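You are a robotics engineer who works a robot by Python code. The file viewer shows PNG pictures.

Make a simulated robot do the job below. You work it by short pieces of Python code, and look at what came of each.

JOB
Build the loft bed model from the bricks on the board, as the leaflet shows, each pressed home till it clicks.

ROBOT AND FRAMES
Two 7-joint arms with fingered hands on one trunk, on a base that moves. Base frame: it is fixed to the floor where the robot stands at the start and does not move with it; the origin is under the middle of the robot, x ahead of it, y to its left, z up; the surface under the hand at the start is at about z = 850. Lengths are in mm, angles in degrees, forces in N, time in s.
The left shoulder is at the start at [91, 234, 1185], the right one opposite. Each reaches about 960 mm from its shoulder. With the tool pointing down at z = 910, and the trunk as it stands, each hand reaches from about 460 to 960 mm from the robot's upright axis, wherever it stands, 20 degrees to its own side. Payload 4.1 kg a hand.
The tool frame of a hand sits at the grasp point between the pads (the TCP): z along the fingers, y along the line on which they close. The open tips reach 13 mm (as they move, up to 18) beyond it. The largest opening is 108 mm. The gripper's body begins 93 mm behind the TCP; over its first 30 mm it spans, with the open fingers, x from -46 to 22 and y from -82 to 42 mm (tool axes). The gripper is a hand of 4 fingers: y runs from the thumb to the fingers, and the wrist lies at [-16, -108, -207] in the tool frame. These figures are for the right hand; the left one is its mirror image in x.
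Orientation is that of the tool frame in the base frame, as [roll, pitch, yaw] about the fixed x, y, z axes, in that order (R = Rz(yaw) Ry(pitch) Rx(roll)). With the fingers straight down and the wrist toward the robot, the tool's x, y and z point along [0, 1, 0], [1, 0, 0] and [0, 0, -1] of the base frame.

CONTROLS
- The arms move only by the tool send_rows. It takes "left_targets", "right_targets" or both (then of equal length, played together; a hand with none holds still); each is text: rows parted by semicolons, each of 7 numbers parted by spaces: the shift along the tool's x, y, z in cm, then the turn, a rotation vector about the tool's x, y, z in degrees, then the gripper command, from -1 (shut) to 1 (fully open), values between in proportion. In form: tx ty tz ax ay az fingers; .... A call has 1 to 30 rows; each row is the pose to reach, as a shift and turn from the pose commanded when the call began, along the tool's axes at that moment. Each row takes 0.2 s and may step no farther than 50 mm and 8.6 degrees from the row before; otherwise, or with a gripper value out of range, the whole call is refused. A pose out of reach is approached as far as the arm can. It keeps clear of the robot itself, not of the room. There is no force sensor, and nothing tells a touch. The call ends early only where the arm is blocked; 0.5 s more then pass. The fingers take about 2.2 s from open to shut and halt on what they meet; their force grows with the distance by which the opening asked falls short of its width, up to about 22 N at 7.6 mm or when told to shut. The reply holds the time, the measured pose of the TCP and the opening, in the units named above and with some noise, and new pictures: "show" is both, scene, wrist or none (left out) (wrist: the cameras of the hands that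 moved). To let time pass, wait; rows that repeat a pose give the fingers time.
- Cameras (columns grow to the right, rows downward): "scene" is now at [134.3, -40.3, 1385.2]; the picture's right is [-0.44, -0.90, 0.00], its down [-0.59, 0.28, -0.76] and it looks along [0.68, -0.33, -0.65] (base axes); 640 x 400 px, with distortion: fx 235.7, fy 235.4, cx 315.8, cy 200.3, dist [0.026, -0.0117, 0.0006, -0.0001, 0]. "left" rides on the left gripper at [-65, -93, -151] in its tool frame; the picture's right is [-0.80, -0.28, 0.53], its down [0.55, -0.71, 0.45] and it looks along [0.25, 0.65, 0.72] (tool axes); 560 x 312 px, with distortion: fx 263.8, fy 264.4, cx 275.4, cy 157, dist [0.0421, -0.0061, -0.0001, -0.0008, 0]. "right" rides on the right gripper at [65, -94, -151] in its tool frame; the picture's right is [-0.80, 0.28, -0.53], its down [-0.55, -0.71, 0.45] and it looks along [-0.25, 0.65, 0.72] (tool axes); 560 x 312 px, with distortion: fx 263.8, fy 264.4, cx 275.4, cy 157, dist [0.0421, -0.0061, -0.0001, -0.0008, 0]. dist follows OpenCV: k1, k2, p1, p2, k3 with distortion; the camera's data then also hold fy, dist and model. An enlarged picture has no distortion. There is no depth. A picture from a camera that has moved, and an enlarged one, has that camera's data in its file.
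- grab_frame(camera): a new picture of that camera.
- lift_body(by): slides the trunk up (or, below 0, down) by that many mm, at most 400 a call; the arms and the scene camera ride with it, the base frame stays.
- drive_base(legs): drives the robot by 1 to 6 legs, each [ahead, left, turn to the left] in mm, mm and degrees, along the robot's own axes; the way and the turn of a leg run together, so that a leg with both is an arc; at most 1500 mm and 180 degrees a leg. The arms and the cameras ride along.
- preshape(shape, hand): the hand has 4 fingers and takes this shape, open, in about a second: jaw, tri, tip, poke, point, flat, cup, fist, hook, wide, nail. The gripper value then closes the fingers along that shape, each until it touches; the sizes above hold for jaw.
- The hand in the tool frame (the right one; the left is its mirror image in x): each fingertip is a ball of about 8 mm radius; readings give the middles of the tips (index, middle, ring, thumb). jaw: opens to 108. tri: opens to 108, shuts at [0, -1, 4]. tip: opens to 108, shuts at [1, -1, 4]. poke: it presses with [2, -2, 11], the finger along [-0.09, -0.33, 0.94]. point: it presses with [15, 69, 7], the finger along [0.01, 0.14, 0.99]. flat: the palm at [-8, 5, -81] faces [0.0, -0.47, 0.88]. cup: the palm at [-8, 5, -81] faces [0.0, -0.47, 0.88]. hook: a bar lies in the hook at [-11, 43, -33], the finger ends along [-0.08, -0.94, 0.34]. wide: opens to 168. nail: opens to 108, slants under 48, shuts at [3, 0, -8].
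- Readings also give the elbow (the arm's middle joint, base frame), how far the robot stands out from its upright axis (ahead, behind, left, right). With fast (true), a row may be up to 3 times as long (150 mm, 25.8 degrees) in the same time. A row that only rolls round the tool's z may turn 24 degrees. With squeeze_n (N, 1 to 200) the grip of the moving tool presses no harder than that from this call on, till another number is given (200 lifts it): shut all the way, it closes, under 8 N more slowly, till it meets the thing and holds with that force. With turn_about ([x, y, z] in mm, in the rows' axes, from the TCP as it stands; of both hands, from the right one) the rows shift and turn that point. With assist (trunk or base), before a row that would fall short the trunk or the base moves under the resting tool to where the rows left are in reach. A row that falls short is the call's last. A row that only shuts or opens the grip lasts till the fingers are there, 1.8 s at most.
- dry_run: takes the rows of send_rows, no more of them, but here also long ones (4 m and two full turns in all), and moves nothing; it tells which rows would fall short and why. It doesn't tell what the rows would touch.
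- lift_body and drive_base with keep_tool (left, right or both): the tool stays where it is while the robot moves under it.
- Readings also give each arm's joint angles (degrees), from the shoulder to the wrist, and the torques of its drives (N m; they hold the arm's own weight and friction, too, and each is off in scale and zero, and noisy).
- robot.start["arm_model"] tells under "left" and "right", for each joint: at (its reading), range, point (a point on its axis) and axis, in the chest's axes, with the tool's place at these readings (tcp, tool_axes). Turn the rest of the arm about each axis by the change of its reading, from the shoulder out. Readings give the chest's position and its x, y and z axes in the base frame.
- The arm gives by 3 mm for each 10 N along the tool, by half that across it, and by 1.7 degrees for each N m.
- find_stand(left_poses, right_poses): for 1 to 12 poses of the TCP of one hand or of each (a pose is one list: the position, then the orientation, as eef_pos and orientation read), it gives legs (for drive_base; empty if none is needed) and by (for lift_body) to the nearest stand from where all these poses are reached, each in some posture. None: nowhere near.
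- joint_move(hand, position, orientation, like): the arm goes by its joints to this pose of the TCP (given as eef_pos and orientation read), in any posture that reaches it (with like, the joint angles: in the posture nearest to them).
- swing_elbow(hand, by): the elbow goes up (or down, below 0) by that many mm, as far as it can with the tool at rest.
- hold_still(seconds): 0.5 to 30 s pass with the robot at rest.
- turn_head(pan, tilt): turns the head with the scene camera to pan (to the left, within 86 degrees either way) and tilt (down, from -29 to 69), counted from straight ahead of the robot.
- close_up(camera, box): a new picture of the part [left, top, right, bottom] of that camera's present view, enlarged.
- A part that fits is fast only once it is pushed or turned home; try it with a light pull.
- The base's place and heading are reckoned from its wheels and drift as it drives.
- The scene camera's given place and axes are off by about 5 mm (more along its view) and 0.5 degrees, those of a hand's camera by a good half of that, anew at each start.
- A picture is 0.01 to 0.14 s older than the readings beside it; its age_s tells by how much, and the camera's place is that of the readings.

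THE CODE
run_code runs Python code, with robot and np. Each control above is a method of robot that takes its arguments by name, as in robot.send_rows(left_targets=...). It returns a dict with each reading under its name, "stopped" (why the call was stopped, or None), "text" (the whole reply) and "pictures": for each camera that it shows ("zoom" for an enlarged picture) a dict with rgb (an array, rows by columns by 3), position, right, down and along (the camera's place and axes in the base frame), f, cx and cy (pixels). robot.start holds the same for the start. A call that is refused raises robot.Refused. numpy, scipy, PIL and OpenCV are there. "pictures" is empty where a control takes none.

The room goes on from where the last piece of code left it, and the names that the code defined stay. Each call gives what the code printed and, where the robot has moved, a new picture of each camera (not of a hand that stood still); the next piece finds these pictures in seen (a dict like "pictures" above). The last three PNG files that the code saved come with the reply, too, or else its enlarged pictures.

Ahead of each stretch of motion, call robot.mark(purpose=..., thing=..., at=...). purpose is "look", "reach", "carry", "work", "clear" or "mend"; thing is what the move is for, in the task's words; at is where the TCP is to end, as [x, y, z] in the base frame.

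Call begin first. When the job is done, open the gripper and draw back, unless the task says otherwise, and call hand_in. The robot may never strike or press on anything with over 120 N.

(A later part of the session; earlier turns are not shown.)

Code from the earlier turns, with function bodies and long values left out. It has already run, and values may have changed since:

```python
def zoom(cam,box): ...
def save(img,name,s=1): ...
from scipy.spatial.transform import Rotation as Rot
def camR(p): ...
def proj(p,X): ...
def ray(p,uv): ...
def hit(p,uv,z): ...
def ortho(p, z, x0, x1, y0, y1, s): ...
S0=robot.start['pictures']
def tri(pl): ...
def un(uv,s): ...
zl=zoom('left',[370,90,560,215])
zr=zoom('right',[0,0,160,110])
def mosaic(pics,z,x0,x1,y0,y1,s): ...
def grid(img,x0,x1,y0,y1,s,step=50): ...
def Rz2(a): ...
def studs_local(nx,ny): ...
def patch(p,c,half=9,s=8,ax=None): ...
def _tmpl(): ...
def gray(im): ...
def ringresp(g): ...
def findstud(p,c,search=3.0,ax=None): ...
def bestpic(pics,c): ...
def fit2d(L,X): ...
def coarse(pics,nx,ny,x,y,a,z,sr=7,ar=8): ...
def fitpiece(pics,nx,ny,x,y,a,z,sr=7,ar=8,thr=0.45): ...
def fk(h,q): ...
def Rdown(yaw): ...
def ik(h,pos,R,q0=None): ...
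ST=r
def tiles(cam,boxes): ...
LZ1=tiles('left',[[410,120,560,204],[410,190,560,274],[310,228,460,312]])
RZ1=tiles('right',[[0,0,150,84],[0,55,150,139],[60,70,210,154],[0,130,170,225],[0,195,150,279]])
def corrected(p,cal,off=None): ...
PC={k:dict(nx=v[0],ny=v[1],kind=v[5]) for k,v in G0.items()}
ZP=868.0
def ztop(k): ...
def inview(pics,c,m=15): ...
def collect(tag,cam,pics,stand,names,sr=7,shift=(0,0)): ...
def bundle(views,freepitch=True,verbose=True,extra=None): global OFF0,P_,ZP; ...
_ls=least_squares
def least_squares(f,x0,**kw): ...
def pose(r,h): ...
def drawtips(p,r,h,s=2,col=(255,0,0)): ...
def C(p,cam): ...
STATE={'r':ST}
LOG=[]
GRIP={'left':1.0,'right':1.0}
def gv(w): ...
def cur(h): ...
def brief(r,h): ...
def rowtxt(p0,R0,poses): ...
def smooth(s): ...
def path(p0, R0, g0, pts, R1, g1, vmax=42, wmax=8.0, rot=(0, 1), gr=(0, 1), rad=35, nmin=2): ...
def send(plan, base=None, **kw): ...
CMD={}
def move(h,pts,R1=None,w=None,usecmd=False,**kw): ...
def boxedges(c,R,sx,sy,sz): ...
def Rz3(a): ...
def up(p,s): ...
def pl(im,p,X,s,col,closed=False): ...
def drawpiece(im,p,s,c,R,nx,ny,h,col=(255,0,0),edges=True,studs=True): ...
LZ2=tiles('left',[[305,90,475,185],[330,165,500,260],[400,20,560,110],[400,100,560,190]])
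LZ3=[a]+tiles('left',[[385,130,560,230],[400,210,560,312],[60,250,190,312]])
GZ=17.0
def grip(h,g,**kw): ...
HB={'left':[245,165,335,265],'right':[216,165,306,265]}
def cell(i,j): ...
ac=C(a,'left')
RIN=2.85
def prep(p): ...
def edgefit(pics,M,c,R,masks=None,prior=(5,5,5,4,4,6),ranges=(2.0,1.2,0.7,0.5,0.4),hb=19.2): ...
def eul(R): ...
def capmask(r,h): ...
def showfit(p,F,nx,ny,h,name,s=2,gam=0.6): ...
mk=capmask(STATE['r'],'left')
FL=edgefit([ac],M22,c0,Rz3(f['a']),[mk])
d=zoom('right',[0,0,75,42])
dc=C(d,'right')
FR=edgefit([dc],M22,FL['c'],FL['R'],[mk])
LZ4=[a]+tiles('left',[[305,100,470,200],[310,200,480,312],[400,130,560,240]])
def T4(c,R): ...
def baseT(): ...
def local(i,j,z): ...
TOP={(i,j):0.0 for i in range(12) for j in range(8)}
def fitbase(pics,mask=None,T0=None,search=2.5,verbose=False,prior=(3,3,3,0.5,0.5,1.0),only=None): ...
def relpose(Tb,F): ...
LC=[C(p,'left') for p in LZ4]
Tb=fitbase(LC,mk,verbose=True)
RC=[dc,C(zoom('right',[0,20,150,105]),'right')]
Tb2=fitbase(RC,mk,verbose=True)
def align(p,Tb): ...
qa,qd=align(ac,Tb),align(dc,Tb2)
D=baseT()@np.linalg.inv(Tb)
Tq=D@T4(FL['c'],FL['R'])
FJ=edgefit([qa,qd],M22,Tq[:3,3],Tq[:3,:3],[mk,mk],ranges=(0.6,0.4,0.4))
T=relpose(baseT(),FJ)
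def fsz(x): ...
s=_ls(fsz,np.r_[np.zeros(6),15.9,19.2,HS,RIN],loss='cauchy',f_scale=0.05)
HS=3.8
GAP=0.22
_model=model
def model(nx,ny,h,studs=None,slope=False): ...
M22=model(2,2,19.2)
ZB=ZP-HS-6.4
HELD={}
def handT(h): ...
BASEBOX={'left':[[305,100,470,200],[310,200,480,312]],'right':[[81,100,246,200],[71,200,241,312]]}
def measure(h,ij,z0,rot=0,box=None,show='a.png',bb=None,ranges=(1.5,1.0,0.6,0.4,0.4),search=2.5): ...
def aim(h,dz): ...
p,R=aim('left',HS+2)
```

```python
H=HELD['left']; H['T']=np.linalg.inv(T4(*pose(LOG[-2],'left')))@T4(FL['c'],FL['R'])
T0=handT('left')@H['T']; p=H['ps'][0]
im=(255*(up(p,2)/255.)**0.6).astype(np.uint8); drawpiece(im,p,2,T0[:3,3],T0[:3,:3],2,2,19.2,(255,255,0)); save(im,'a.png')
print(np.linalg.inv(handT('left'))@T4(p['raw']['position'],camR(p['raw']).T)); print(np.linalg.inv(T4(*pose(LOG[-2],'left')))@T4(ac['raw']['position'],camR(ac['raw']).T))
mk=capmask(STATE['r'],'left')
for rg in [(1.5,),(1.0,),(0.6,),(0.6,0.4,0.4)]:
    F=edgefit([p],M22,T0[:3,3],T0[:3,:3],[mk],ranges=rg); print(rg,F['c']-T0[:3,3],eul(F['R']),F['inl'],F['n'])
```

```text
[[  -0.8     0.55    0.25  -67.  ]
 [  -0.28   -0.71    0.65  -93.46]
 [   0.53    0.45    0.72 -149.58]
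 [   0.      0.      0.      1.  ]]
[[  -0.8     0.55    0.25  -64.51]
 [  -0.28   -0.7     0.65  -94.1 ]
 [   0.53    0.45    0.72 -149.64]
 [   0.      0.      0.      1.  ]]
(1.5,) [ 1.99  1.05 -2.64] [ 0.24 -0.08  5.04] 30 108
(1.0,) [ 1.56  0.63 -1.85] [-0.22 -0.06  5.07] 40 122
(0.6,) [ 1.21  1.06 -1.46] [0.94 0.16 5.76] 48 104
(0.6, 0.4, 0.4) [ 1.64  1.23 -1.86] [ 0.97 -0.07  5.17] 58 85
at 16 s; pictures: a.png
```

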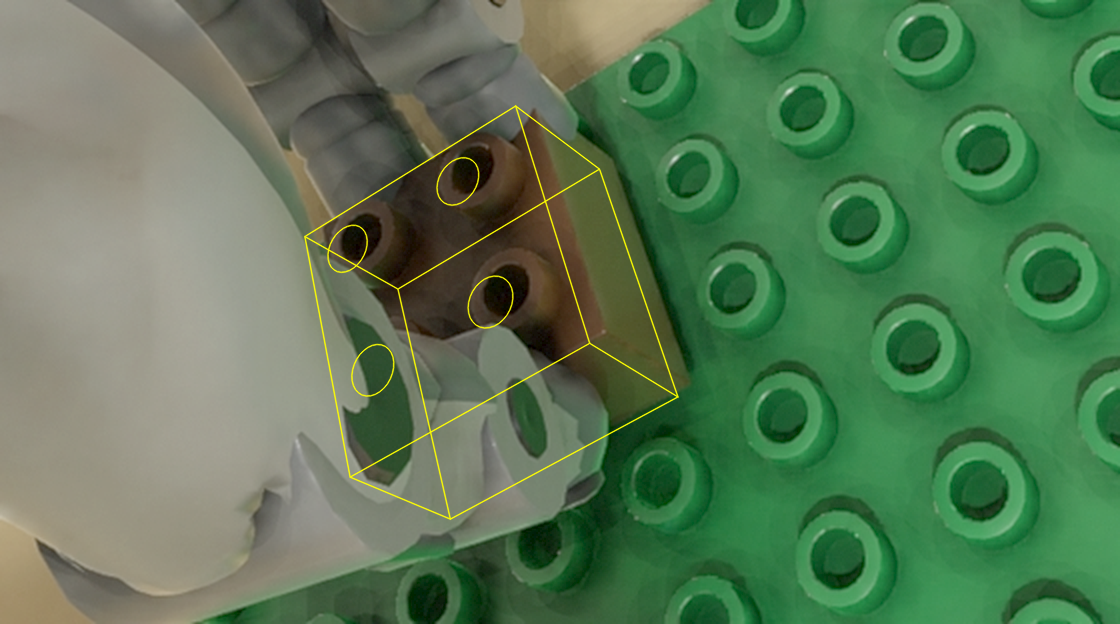

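```python
rr=robot.close_up(camera='left',box=HB['left']); print(rr.keys()); print(rr['text'][:600])
rr=robot.grab_frame(camera='left'); print(rr.keys()); print(rr['text'][:600])
q=rr['pictures']['left']; print(q['position'],q['age_s'],p['raw']['position'])
print(np.linalg.inv(T4(*pose(robot.start,'left')))@T4(S0['left']['position'],camR(S0['left']).T))
print(np.linalg.inv(T4(*pose(ST,'left')))@T4(ST['pictures']['left']['position'],camR(ST['pictures']['left']).T) if 'left' in ST['pictures'] else ST['pictures'].keys())
print(CMD['left'][0])
```

```text
dict_keys(['stopped', 'text', '3.15 times; it has an f, cx and cy of its own', 'pictures'])
3.15 times; it has an f, cx and cy of its own
dict_keys(['stopped', 'text', 'taken', 'pictures'])
taken
[ 724.3 -547.9 1035.7] 0.041 [ 724.3 -547.9 1035.7]
[[  -0.8     0.55    0.25  -64.04]
 [  -0.28   -0.71    0.65  -92.96]
 [   0.53    0.45    0.72 -150.85]
 [   0.      0.      0.      1.  ]]
dict_keys(['scene'])
[ 811.55 -463.2   891.19]
at 16 s; pictures: 104_zoom.png
```

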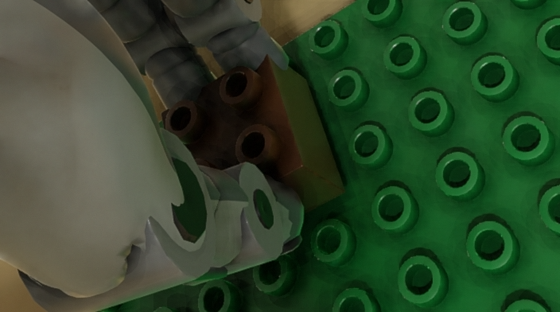

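```python
def cin(r,p,h='left'):
    T=np.linalg.inv(T4(*pose(r,h)))@T4(p['position'],camR(p).T); return T
T00=cin(robot.start,S0['left'])
for nm,r_,p_ in [('l0',robot.start,zl),('l1',ST,LZ1[0]),('l2',LOG[0],LZ2[0]),('l3',LOG[1],LZ3[0]),('l4',LOG[-2],LZ4[0]),('l5',LOG[-1],q)]:
    T=cin(r_,p_); print(nm,T[:3,3],Rot.from_matrix(T[:3,:3]@T00[:3,:3].T).as_rotvec(degrees=True),r_['chest position'])
T00r=cin(robot.start,S0['right'],'right')
for nm,r_,p_ in [('r0',robot.start,zr),('r1',ST,RZ1[0]),('r4',LOG[-2],d)]:
    T=cin(r_,p_,'right'); print(nm,T[:3,3],Rot.from_matrix(T[:3,:3]@T00r[:3,:3].T).as_rotvec(degrees=True))
for r_ in LOG:
    pm,Rm,_=fk('left',r_['left_joint angles']); A=np.array(r_['chest axes']).T; pw=np.array(r_['chest position'])+A@pm
    print(pw-np.array(r_['left_eef_pos']),r_['left_joint angles'],r_['left_joint torques'])
```

```text
l0 [ -64.04  -92.96 -150.85] [ 0. -0.  0.] [4.7, -0.2, 1168.5]
l1 [ -64.44  -92.92 -149.99] [-0.02 -0.    0.1 ] [83.7, -382.6, 1168.3]
l2 [ -65.41  -92.53 -150.51] [ 0.07 -0.03  0.06] [83.7, -382.8, 1167.2]
l3 [ -65.28  -91.64 -150.14] [-0.06 -0.03 -0.03] [85.6, -384.9, 1167.6]
l4 [ -64.51  -94.1  -149.64] [-0.04  0.02  0.15] [84.0, -383.9, 1168.9]
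l5 [ -67.    -93.46 -149.58] [0.   0.12 0.06] [83.9, -383.9, 1168.9]
r0 [  65.14  -94.   -150.81] [ 0. -0. -0.]
r1 [  64.44  -93.21 -150.2 ] [-0.06 -0.09 -0.03]
r4 [  64.34  -93.21 -150.2 ] [-0.07 -0.09 -0.04]
[-4.56  0.83  2.8 ] [65.4, 32.3, -63.8, 106.3, 36.4, -92.0, 81.2] [22.62, 5.39, 7.4, 3.4, -1.44, 0.18, -0.33]
[-2.27 -1.25  2.26] [69.0, 30.4, -63.1, 87.8, 38.7, -83.3, 74.7] [26.2, 7.74, 6.7, 3.73, -1.5, 0.38, -0.4]
[-2.5   0.8   2.71] [65.8, 29.0, -64.7, 84.7, 35.5, -79.2, 74.4] [26.27, 6.02, 7.66, 4.02, -1.56, 0.43, -0.31]
[-3.35  2.84  2.29] [65.9, 29.0, -64.6, 84.7, 35.5, -79.2, 74.4] [21.2, 5.99, 5.31, 2.73, -0.42, -0.16, -0.57]
[-5.17  2.15  4.03] [72.3, 14.9, -67.2, 80.0, 34.7, -86.5, 82.5] [25.23, 5.15, 7.07, 3.4, -1.55, 0.35, -0.28]
[-5.59  0.33  3.04] [71.7, 13.6, -69.1, 79.3, 31.5, -88.2, 85.5] [26.81, 4.09, 6.96, 2.5, -1.77, 0.11, -0.18]
at 16 s; pictures: none, as the robot has not moved
```

```python
def orthoR(R): U,_,Vt=np.linalg.svd(R); return U@Vt
MOUNT={'left':T4([-64.5,-93,-150.5],orthoR(T00[:3,:3])),'right':T4([64.8,-93.6,-150.5],orthoR(T00r[:3,:3]))}
def hand_from(p,h):
    p=p.get('raw',p); return T4(p['position'],orthoR(camR(p).T))@np.linalg.inv(MOUNT[h])
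def capmask(r,h,Th=None):
    t,R=pose(r,h) if Th is None else (Th[:3,3],Th[:3,:3]); tips=np.array(r[h+'_fingertips']); sx=1 if h=='left' else -1
    th=tips[3]; caps=[(th,th+[0,-8,-14],9.5),(th+[0,-8,-14],th+[3*sx,-16,-45],12.5),(th+[3*sx,-16,-45],np.array([5*sx,-55,-95]),18)]
    for k in(0,1): caps.append((tips[k],tips[k]+[0,8,-14],8.5)); caps.append((tips[k]+[0,8,-14],tips[k]+[0,16,-40],9))
    sph=[(t+R@(a+(b-a)*u),rad) for a,b,rad in caps for u in np.linspace(0,1,6)]
    def m(p,W):
        o=p['position']; d=W-o; L=np.linalg.norm(d,axis=1); d=d/L[:,None]; out=np.zeros(len(W),bool)
        for c,rad in sph:
            s=np.clip(d@(c-o),0,L); out|=np.linalg.norm(o+d*s[:,None]-c,axis=1)<rad
        return out
    return m
def measure(h,ij,z0,rot=0,box=None,show='a.png',bb=None,ranges=(1.5,1.0,0.6,0.4,0.4),search=2.5):
    H=HELD[h]; r=STATE['r']
    boxes=box or [HB[h]]; ps=[C(zoom(h,b),h) for b in boxes]; Th=hand_from(ps[0],h); mk=capmask(r,h,Th)
    T0=Th@H['T']; F=edgefit(ps,H['M'],T0[:3,3],T0[:3,:3],[mk]*len(ps),ranges=ranges,hb=H['dims'][2])
    Tp=T4(F['c'],F['R']); Tn=np.linalg.inv(Th)@Tp; slip=Tn[:3,3]-H['T'][:3,3]; H['Tprev']=H['T']; H['T']=Tn
    Tb=fitbase(ps+[C(zoom(h,b),h) for b in (bb or BASEBOX[h])],mk,verbose=True,search=search)
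    Td=Tb@T4(local(*ij,z0),Rz3(rot)); E=np.linalg.inv(Tb@T4(local(*ij,z0),np.eye(3)))@Tp
    err=np.r_[E[:3,3],eul(E[:3,:3]@Rz3(-rot))]
    print(' off',err[:3].round(2),'tilt/yaw',err[3:].round(2),'inl',F['inl'],'/',F['n'],'slip',slip.round(2),'inhand',Tn[:3,3].round(1),'lag cam',(Th[:3,3]-CMD[h][0]).round(1),'read',(cur(h)[0]-CMD[h][0]).round(1),'w',r[h+'_grip_width'])
    if show: showfit(ps[0],F,*H['dims'],show)
    H.update(Tp=Tp,Td=Td,err=err,Tb=Tb,F=F,ps=ps,Th=Th); return err
H['T']=np.linalg.inv(hand_from(ac,'left'))@T4(FL['c'],FL['R']); print(hand_from(ac,'left')[:3,3]-[812.86,-464.17,901.6])
e=measure('left',(3.5,5.5),0)
```

```text
[ 0.25 -1.82  0.03]
 base n 39 med 0.016 shift [ 0.39 -1.33 -0.32 -0.04 -0.04 -0.05]
 off [-0.5  -0.04  4.83] tilt/yaw [0.41 0.02 0.18] inl 143 / 157 slip [-0.07  0.07  0.09] inhand [-0.2 -0.1 18.5] lag cam [ 0.6 -2.7 -0.4] read [ 0.6 -0.4  0.4] w 13.5
at 16 s; pictures: a.png
```

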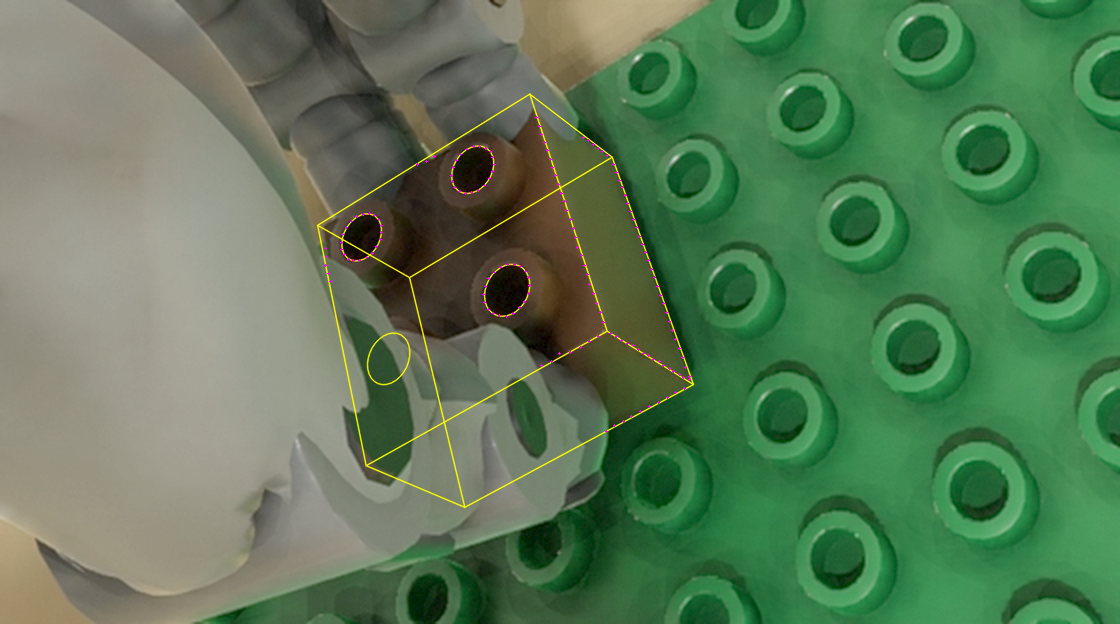

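```python
p,R=aim('left',-2.0); robot.mark(purpose='work',thing='brown brick',at=list(p+[0,0,2]))
r=move('left',[p],R,usecmd=True,vmax=2.5,wmax=2); print(r['left_joint torques'])
e=measure('left',(3.5,5.5),0)
d=zoom('right',[0,0,75,42]); save((255*(d['rgb']/255.)**0.6).astype(np.uint8),'b.png',2)
```

```text
left t 17.3 pos [813.4, -463.7, 885.4] ori [177.6, -0.8, 98.6] w 13.9 stopped None
[21.61, 3.18, 4.88, 3.59, -0.03, -0.06, -0.48]
 base n 38 med 0.014 shift [-0.42  0.82 -0.38  0.09 -0.01 -0.15]
 off [-0.03 -0.01  3.15] tilt/yaw [ 0.39 -0.86 -0.12] inl 140 / 156 slip [ 0.14 -0.14 -2.37] inhand [-0.1 -0.3 16.1] lag cam [ 0.2 -0.7  2.4] read [ 1.4 -0.7  1.1] w 13.9
at 17 s; pictures: scene, left, a.png, b.png
```

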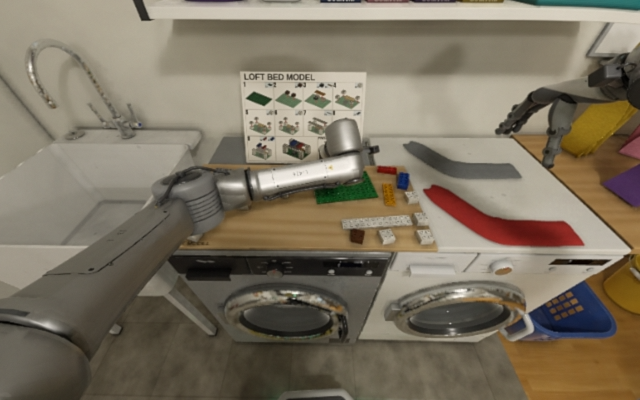

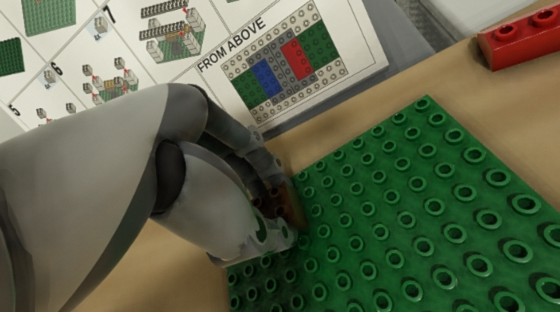

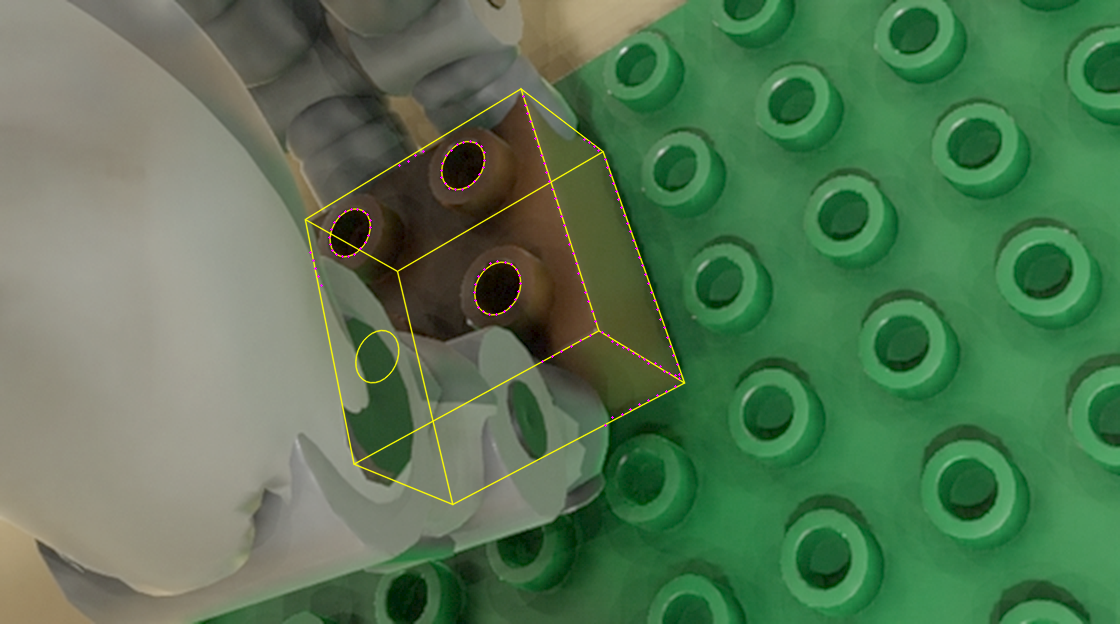

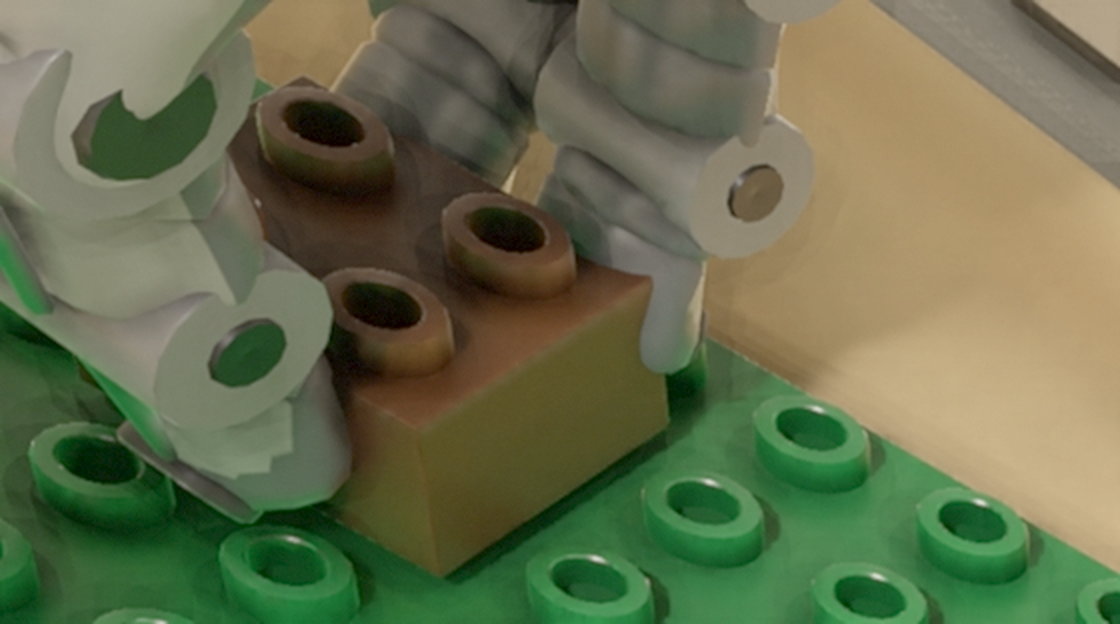

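```python
print(r['left_fingertips'])
p,R=CMD['left']; p=p+[0,0,-4]
r=move('left',[p],R,usecmd=True,vmax=2.5,wmax=2); print(r['left_joint torques'],r['left_fingertips'])
e=measure('left',(3.5,5.5),0,ranges=(2.2,1.5,1.0,0.6,0.4))
d=zoom('right',[0,0,75,42]); save((255*(d['rgb']/255.)**0.6).astype(np.uint8),'b.png',2)
```

```text
[[-10.5, 16.8, 5.2], [9.3, 16.2, 4.9], [27.0, -5.2, -70.6], [1.2, -18.7, 4.2]]
left t 18.2 pos [812.3, -463.2, 885.7] ori [177.6, -0.9, 98.5] w 14.0 stopped None
[20.76, 1.61, 3.32, 4.01, 0.18, 0.39, -0.21] [[-10.5, 16.8, 5.2], [8.9, 16.3, 5.0], [27.0, -5.2, -70.6], [1.3, -18.1, 3.9]]
 base n 38 med 0.015 shift [-0.23 -0.14  0.73  0.01  0.02 -0.07]
 off [ 0.01 -0.02  2.78] tilt/yaw [-1.36  0.45 -0.05] inl 138 / 156 slip [-0.65  0.15 -2.01] inhand [-0.7 -0.1 14.1] lag cam [ 0.1 -0.9  5.1] read [ 0.3 -0.2  5.4] w 14.0
at 18 s; pictures: scene, a.png, b.png
```

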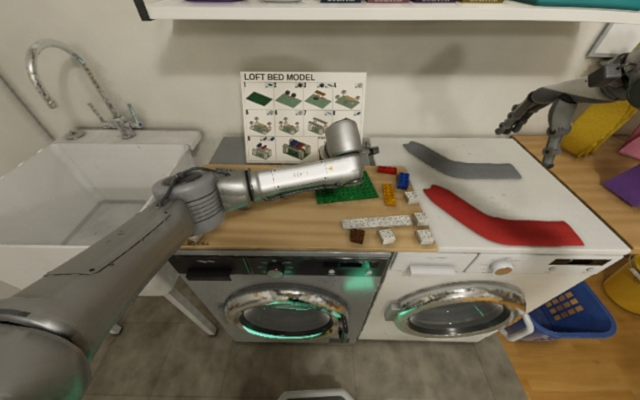

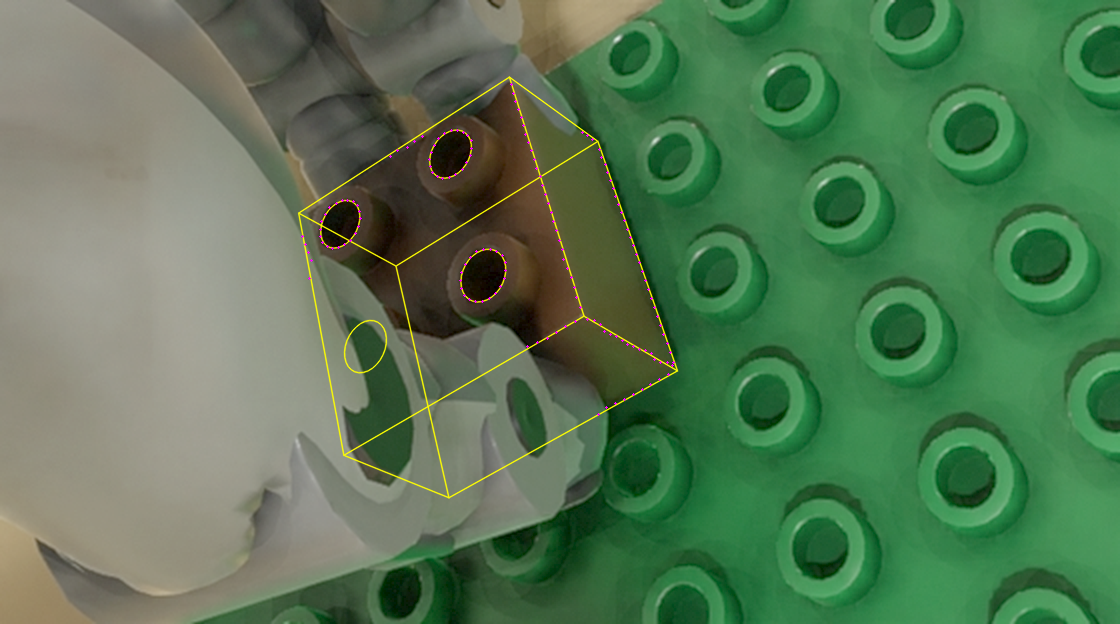

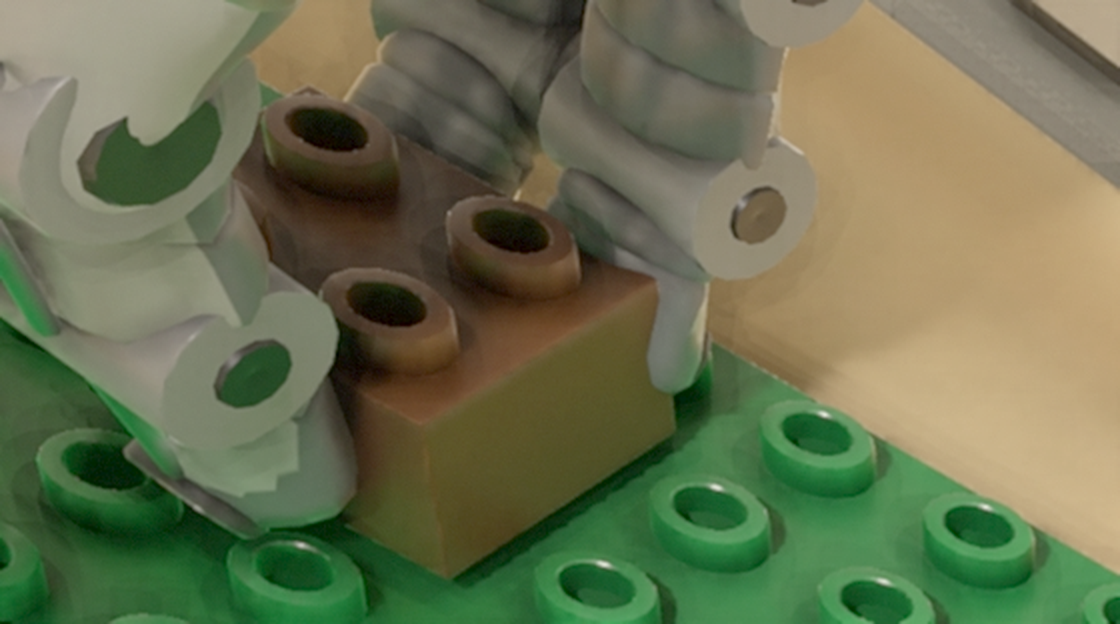

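```python
def check(h,ij,z0,dims,M,dz=1.5,rot=0,box=None,show='a.png',bb=None,ranges=(1.6,1.0,0.6,0.4,0.4),cam=None,quiet=False):
    cam=cam or h; r=STATE['r']; ps=[C(zoom(cam,b),cam) for b in (box or [HB[h]])]
    Th=hand_from(ps[0],h) if cam==h else None; mk=capmask(r,h,Th)
    Tb=fitbase(ps+([C(zoom(cam,b),cam) for b in (bb or BASEBOX[h])] if (cam==h or bb) else []),mk,verbose=not quiet)
    T0=Tb@T4(local(*ij,z0+dz),Rz3(rot))
    F=edgefit(ps,M,T0[:3,3],T0[:3,:3],[mk]*len(ps),ranges=ranges,hb=0,prior=(0.06,0.06,3,2,2,0.15))
    E=np.linalg.inv(Tb@T4(local(*ij,z0),np.eye(3)))@T4(F['c'],F['R']); err=np.r_[E[:3,3],eul(E[:3,:3]@Rz3(-rot))]
    print(' seat',err[:3].round(2),'tilt/yaw',err[3:].round(2),'inl',F['inl'],'/',F['n'],'sd z',F['sd'][2].round(2),'lag',((Th[:3,3] if Th is not None else cur(h)[0])-CMD[h][0]).round(1),'read',(cur(h)[0]-CMD[h][0]).round(1))
    if show: showfit(ps[0],F,*dims,show)
    return err,Tb
h='left'; p0,R0=CMD[h]; B=PC['BASE']; Rb=Rdown(B['a']); xy=cell(3.5,5.5)
ZT=ZP-HS
robot.mark(purpose='work',thing='brown brick',at=[xy[0],xy[1],ZT+23+12])
g=gv(42); p1=p0+[0,0,5]
rows=[(p1,R0,g),(p1,R0,g)]
ph=np.r_[xy,ZT+25.8+12.5+5]
rows+=path(p1,R0,g,[np.r_[p1[:2],ph[2]-6],ph],Rb,g,vmax=14,rad=5)
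rows+=[(ph,Rb,-1)]
r=send({h:rows},base={h:CMD[h]}); print(r['left_fingertips'])
e,Tb=check(h,(3.5,5.5),0,(2,2,19.2),M22,dz=2.8)
d=zoom('right',[0,0,75,42]); save((255*(d['rgb']/255.)**0.6).astype(np.uint8),'b.png',2)
```

```text
left t 21.5 pos [814.2, -465.3, 909.9] ori [179.9, 0.0, 96.4] w 0.0 stopped None
[[-8.8, 5.2, 4.5], [9.3, 1.0, 2.8], [26.7, -8.4, -62.5], [-2.2, -2.7, 2.1]]
 base n 42 med 0.015 shift [ 1.02  0.42  0.06  0.01  0.   -0.46]
 seat [0.02 0.01 2.28] tilt/yaw [-3.91  1.38 -0.2 ] inl 180 / 187 sd z 0.14 lag [ 1.8 -1.2  0.3] read [ 1.3 -1.1 -1.2]
at 21 s; pictures: scene, left, a.png, b.png
```

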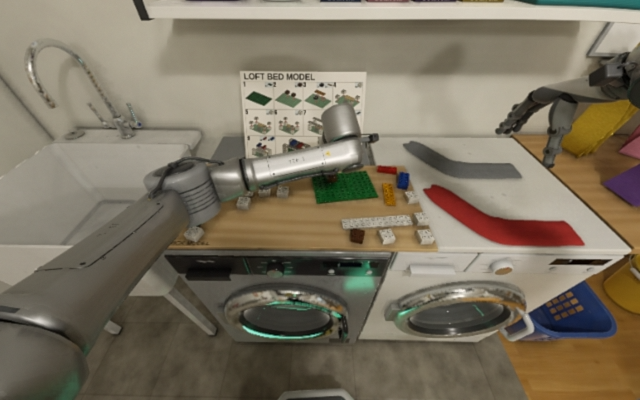

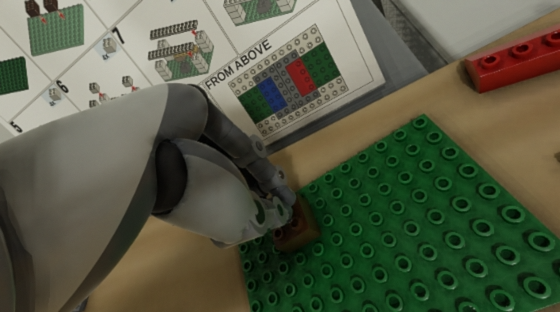

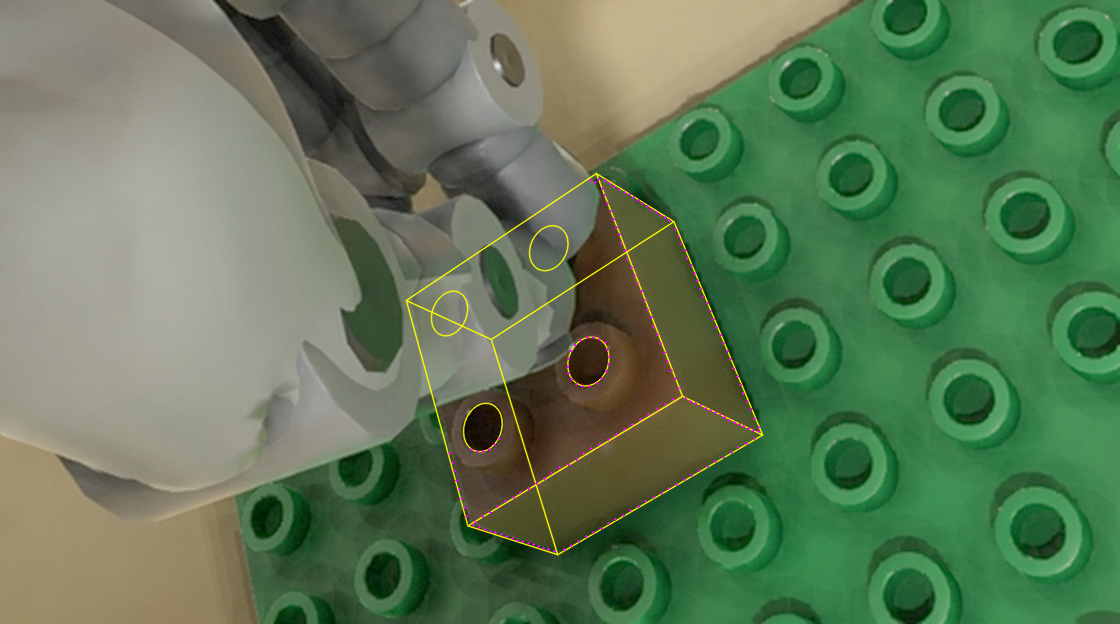

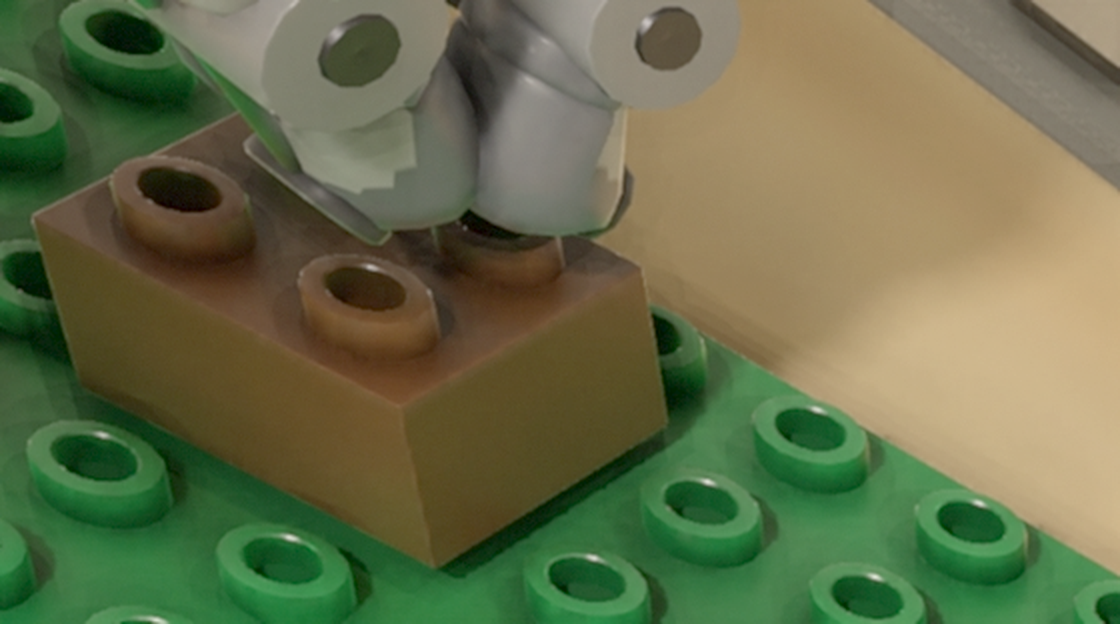

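```python
def setbase(Tb,alpha=1.0):
    B=PC['BASE']; B['x']+=alpha*(Tb[0,3]-B['x']); B['y']+=alpha*(Tb[1,3]-B['y']); B['a']+=alpha*(eul(Tb[:3,:3])[2]-B['a'])
setbase(Tb,0.7)
p,R=CMD[h]; p=np.r_[p[:2]+[-1,0.5],ZT+23+12.5-8]
r=move(h,[p],R,usecmd=True,vmax=5); print(r['left_joint torques'],r['left_fingertips'])
e,Tb=check(h,(3.5,5.5),0,(2,2,19.2),M22,dz=1.2)
d=zoom('right',[0,0,75,42]); save((255*(d['rgb']/255.)**0.6).astype(np.uint8),'b.png',2)
```

```text
left t 23.0 pos [812.6, -464.7, 900.9] ori [179.7, 0.1, 96.2] w 0.0 stopped None
[19.91, 4.85, 5.05, 1.93, -0.44, -0.67, -0.35] [[-10.9, 5.6, 5.2], [9.6, -0.8, 0.7], [27.3, -5.6, -65.7], [-3.4, 2.0, 1.1]]
 base n 46 med 0.013 shift [ 1.17  2.4  -0.67  0.06  0.03  0.2 ]
 seat [ 0.04 -0.02  0.15] tilt/yaw [0.15 0.22 0.08] inl 142 / 153 sd z 0.14 lag [ 0.8 -2.2  4.8] read [ 0.7 -1.   5.6]
at 23 s; pictures: scene, left, a.png, b.png
```

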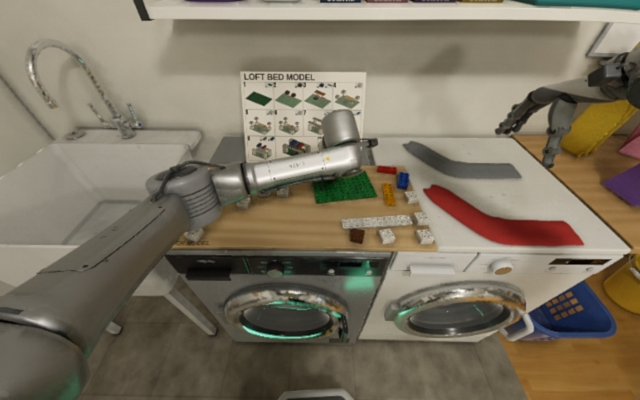

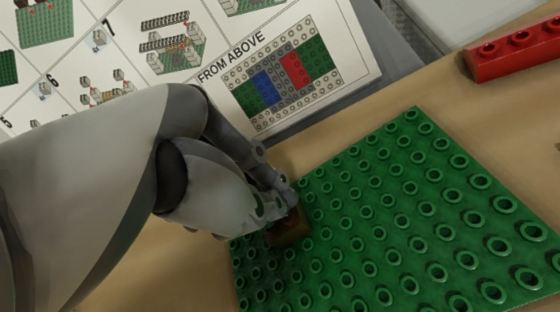

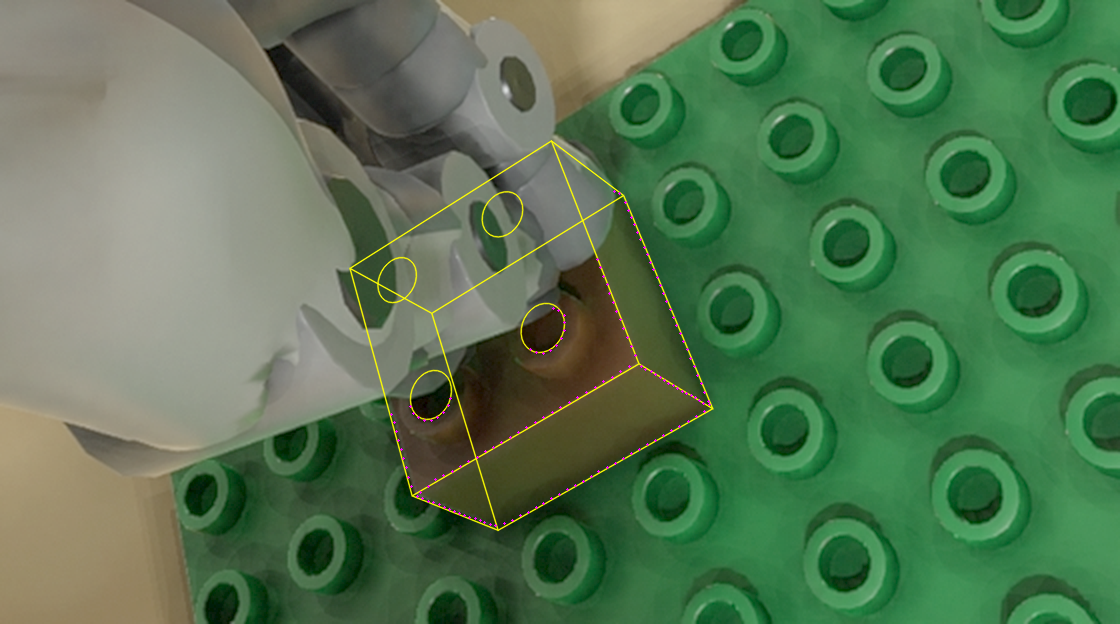

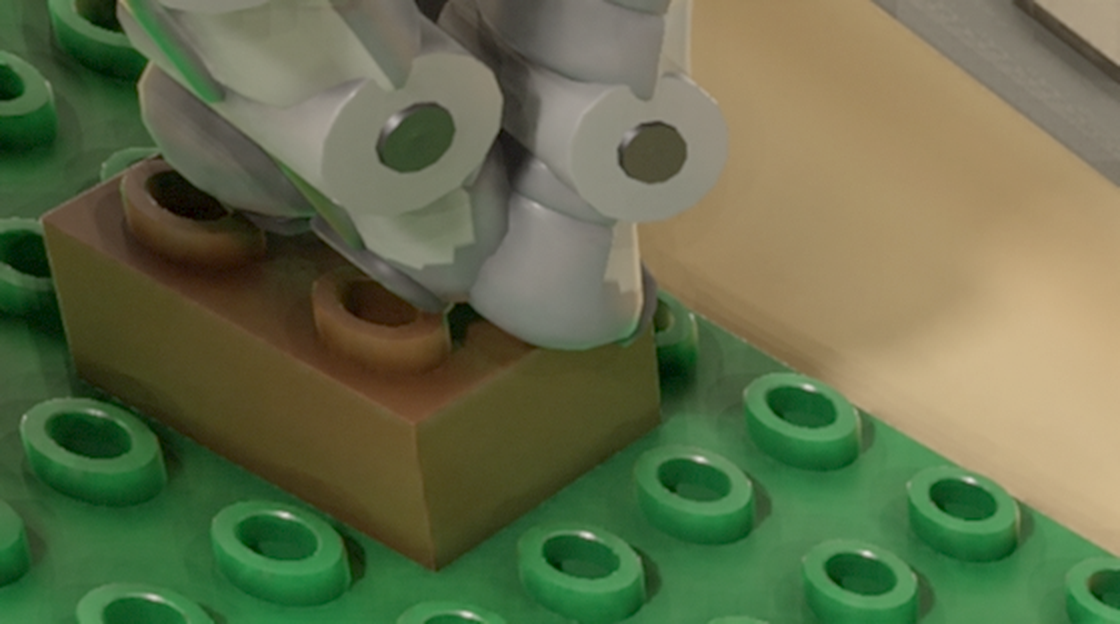

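```python
setbase(Tb,0.7)
p,R=CMD[h]; p=p+[0,0,-4]
r=move(h,[p],R,usecmd=True,vmax=5); print(r['left_joint torques'],r['left_fingertips'])
e,Tb=check(h,(3.5,5.5),0,(2,2,19.2),M22,dz=0.2)
d=zoom('right',[0,0,75,42]); save((255*(d['rgb']/255.)**0.6).astype(np.uint8),'b.png',2)
```

```text
left t 24.0 pos [812.3, -466.3, 900.5] ori [179.2, 0.4, 96.4] w 0.0 stopped None
[14.16, 4.06, 1.71, 1.58, 1.04, -0.77, -0.63] [[-9.5, 5.4, 5.5], [10.3, -5.6, 0.3], [27.2, -5.7, -67.1], [-2.9, 4.2, -0.4]]
 base n 46 med 0.014 shift [ 0.95  1.61  1.47  0.02 -0.11  0.06]
 seat [ 0.04 -0.03  0.13] tilt/yaw [0.13 0.25 0.13] inl 143 / 148 sd z 0.14 lag [ 1.7 -2.3 10.6] read [ 0.4 -2.6  9.2]
at 24 s; pictures: scene, a.png, b.png
```

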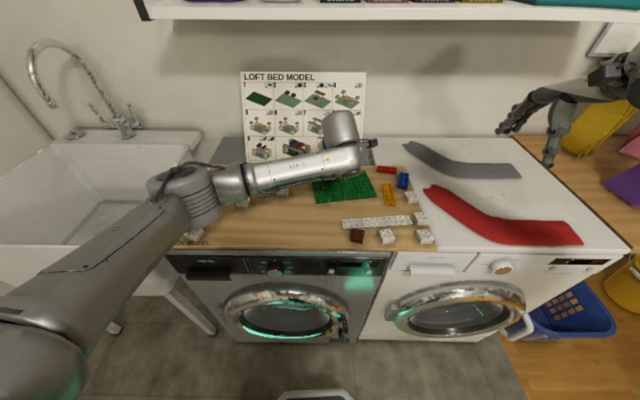

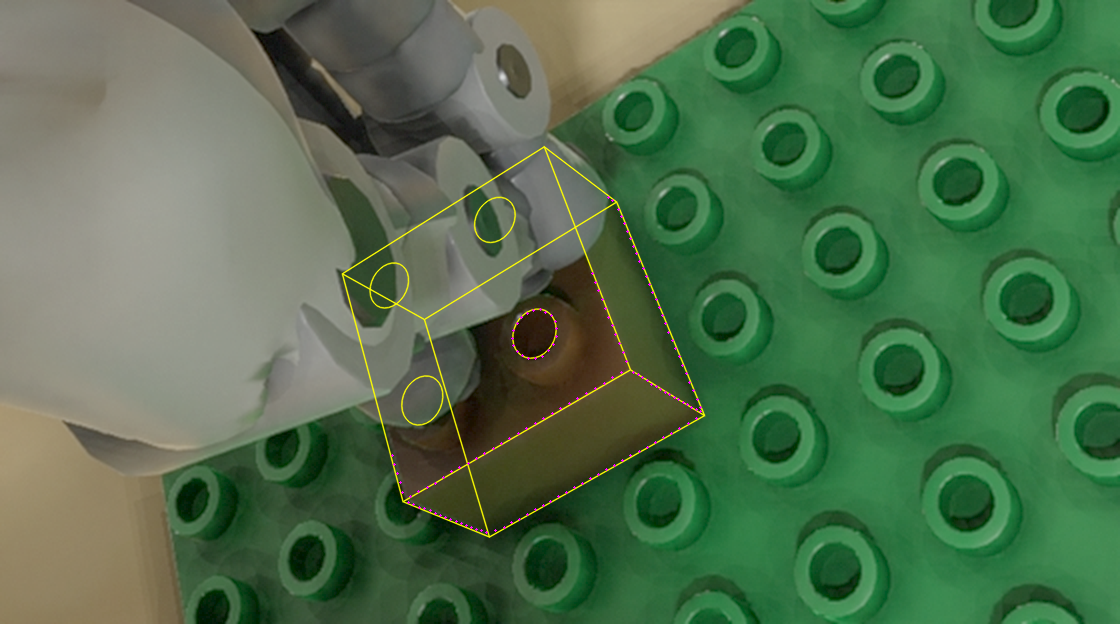

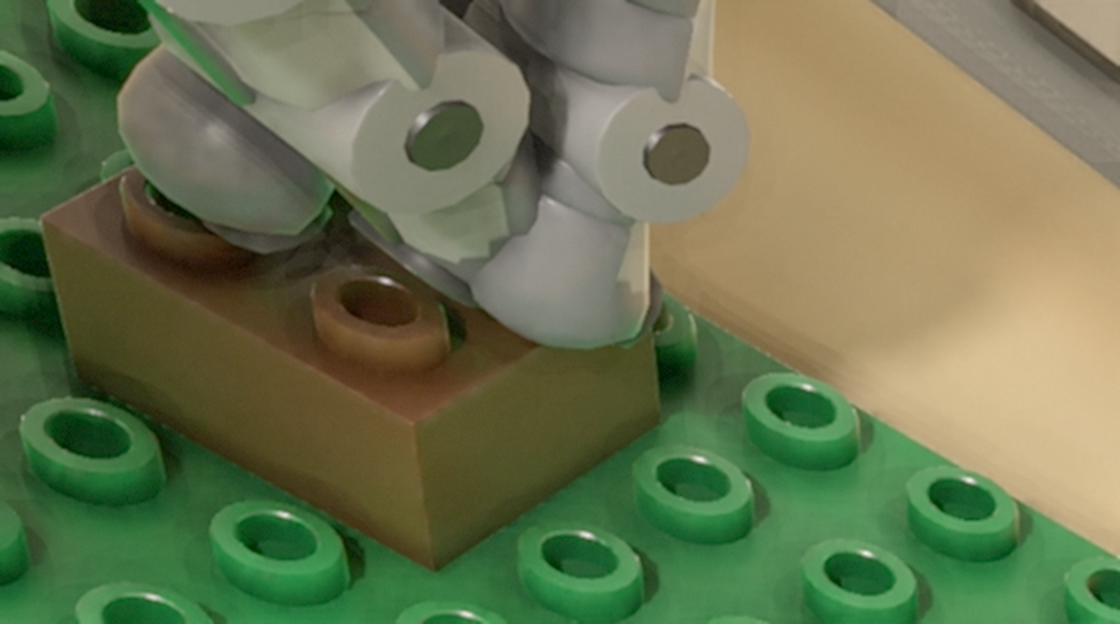

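```python
def occupy(i0,i1,j0,j1,z):
    for i in range(i0,i1+1):
        for j in range(j0,j1+1): TOP[(i,j)]=z
occupy(3,4,5,6,19.2)
HOV=45
def hoverpt(name,gz=GZ): P=PC[name]; return np.array([P['x'],P['y'],ZB+gz+HOV])
robot.mark(purpose='clear',thing='brown brick',at=[812,-464,935])
p0,R0=CMD['left']
r=send({'left':path(p0,R0,gv(3),[np.r_[p0[:2],925]],R0,gv(3),vmax=14)},base={'left':CMD['left']}); print(r['left_fingertips'])
e,Tb=check('left',(3.5,5.5),0,(2,2,19.2),M22,dz=0.2,box=[[245,185,345,285]]); setbase(Tb); print(PC['BASE'])
V_r5=collect('r5','right',tiles('right',[[0,20,150,105]]),1,['BASE'],sr=2)
tr=hoverpt('BR2'); robot.mark(purpose='reach',thing='second brown brick',at=list(tr-[0,0,HOV]))
r=robot.preshape(shape='tri',hand='right'); STATE['r']=r
CMD['right']=cur('right')
tl=hoverpt('BK'); p0,R0=CMD['left']
pl_=path(p0,R0,GRIP['left'],[np.r_[p0[:2]+[0,30],950],tl+[0,0,27],tl],Rdown(PC['BK']['a']-90),gv(48),rot=(0.05,0.92))
pr_=path(*CMD['right'],1.0,[tr+[0,0,60],tr],Rdown(PC['BR2']['a']+90),gv(48),rot=(0,0.92),nmin=len(pl_))
print(len(pl_),len(pr_))
d=robot.dry_run(left_targets=rowtxt(*CMD['left'],pl_),right_targets=rowtxt(*CMD['right'],pr_)); print(d['text'])
```

```text
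left t 25.2 pos [813.3, -464.3, 925.9] ori [179.9, 0.1, 96.3] w 3.7 stopped None
[[-9.3, 9.0, 3.4], [9.1, 9.1, 4.6], [27.4, -7.8, -59.3], [-1.3, -10.6, 3.0]]
 base n 50 med 0.015 shift [ 0.38  2.75 -0.53  0.06  0.04  0.34]
 seat [ 0.02 -0.    0.01] tilt/yaw [0.12 0.38 0.14] inl 191 / 209 sd z 0.13 lag [ 1.4 -1.  -0.3] read [ 1.4 -0.6  0.9]
{'nx': 8, 'ny': 12, 'kind': 'p', 'x': np.float64(786.3720986748069), 'y': np.float64(-494.7386468680161), 'a': np.float64(6.366740236472142)}
r5 BASE [-0.84 -0.22  0.01 54.    0.15  0.75]
18 18
every row is in reach
left fingertips at the last pose, as now bent (base frame): [[802.0, -140.0, 919.0], [820.0, -141.0, 919.0], [839.0, -125.0, 982.0], [812.0, -122.0, 920.0]]
right fingertips at the last pose, as now bent (base frame): [[592.0, -449.0, 921.0], [612.0, -454.0, 921.0], [605.0, -526.0, 980.0], [568.0, -570.0, 923.0]]
at 26 s; pictures: scene, left, a.png
```

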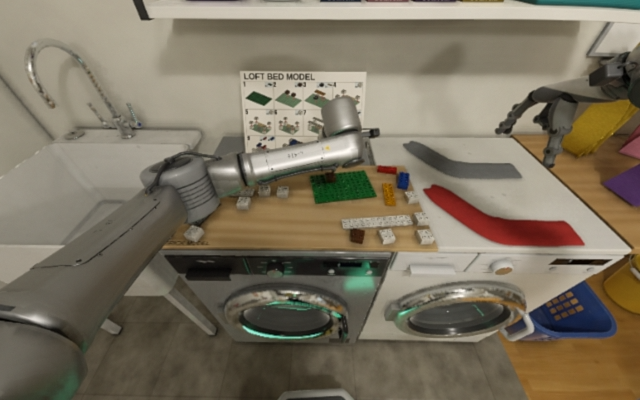

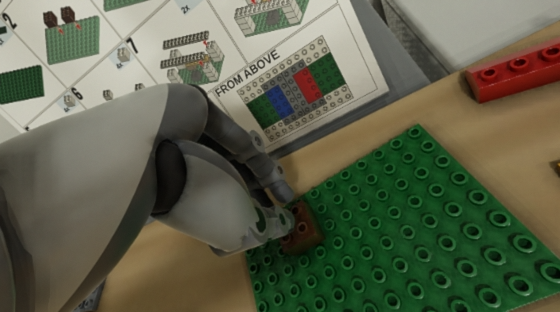

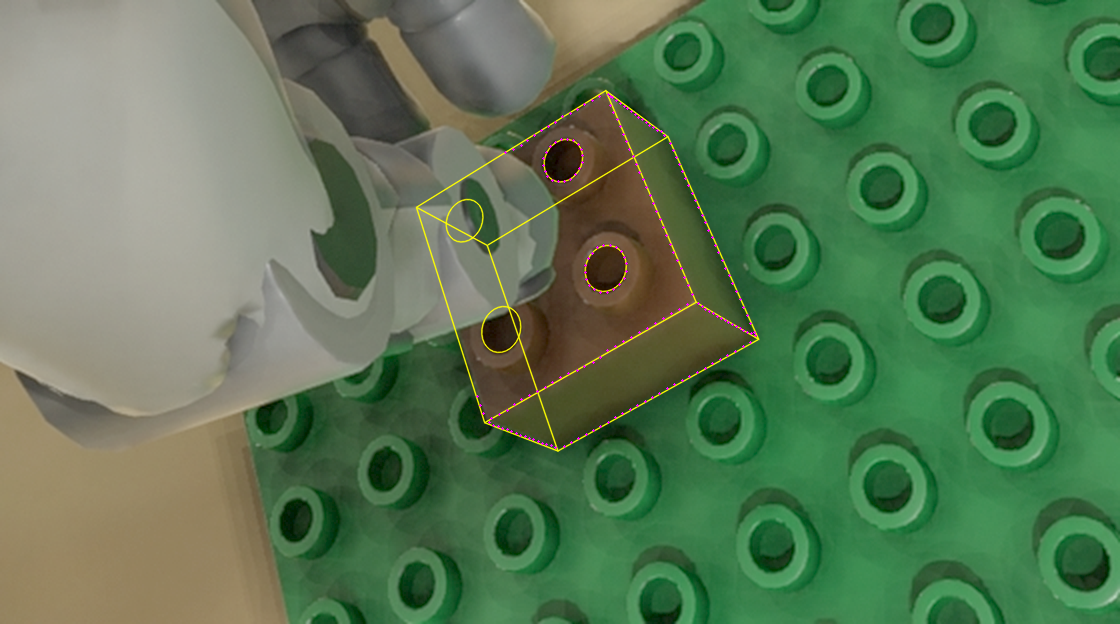

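```python
r=send({'left':pl_,'right':pr_},base=dict(CMD))
LB={'left':[240,165,360,285],'right':[191,165,311,285]}
def locate(h,name,show=None,sr=4,box=None,upd=True):
    P=PC[name]; ps=[C(zoom(h,b),h) for b in (box or [LB[h]])]; Th=hand_from(ps[0],h)
    f=fitpiece(ps,P['nx'],P['ny'],P['x'],P['y'],P['a'],ztop(name),sr=sr,ar=5,thr=0.4)
    ok=f is not None and f['n']>=2 and f['rms']<0.4
    print(' locate',name,None if f is None else np.round([f['x']-P['x'],f['y']-P['y'],f['a']-P['a'],f['n'],f['rms'],f['sc']],2),'lag',(Th[:3,3]-CMD[h][0]).round(1),'read',(cur(h)[0]-CMD[h][0]).round(1))
    if show:
        im=(255*(up(ps[0],2)/255.)**0.7).astype(np.uint8); q=f if f else P; drawpiece(im,ps[0],2,[q['x'],q['y'],ZB],Rz3(q['a']),P['nx'],P['ny'],19.2 if P['kind']=='b' else 6.4,(255,255,0)); save(im,show)
    return (f if ok else None),Th,ps
fL,ThL,psL=locate('left','BK','a.png'); fR,ThR,psR=locate('right','BR2','b.png')
```

```text
left t 31.0 pos [811.6, -131.1, 923.5] ori [179.9, -0.3, -3.7] w 48.0 stopped None
right t 31.0 pos [580.4, -509.7, 925.9] ori [-179.9, -0.2, 160.9] w 49.6 stopped None
 locate BK [-3.94  0.86  0.04  4.    0.1   0.63] lag [-1.7  0.5 -0.6] read [-0.6 -0.3  0.1]
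 locate BR2 [-0.66  3.58  0.04  4.    0.06  0.73] lag [-0.8  1.3  2.8] read [-2.4  0.7  2.5]
at 31 s; pictures: scene, right, left, a.png, b.png
```

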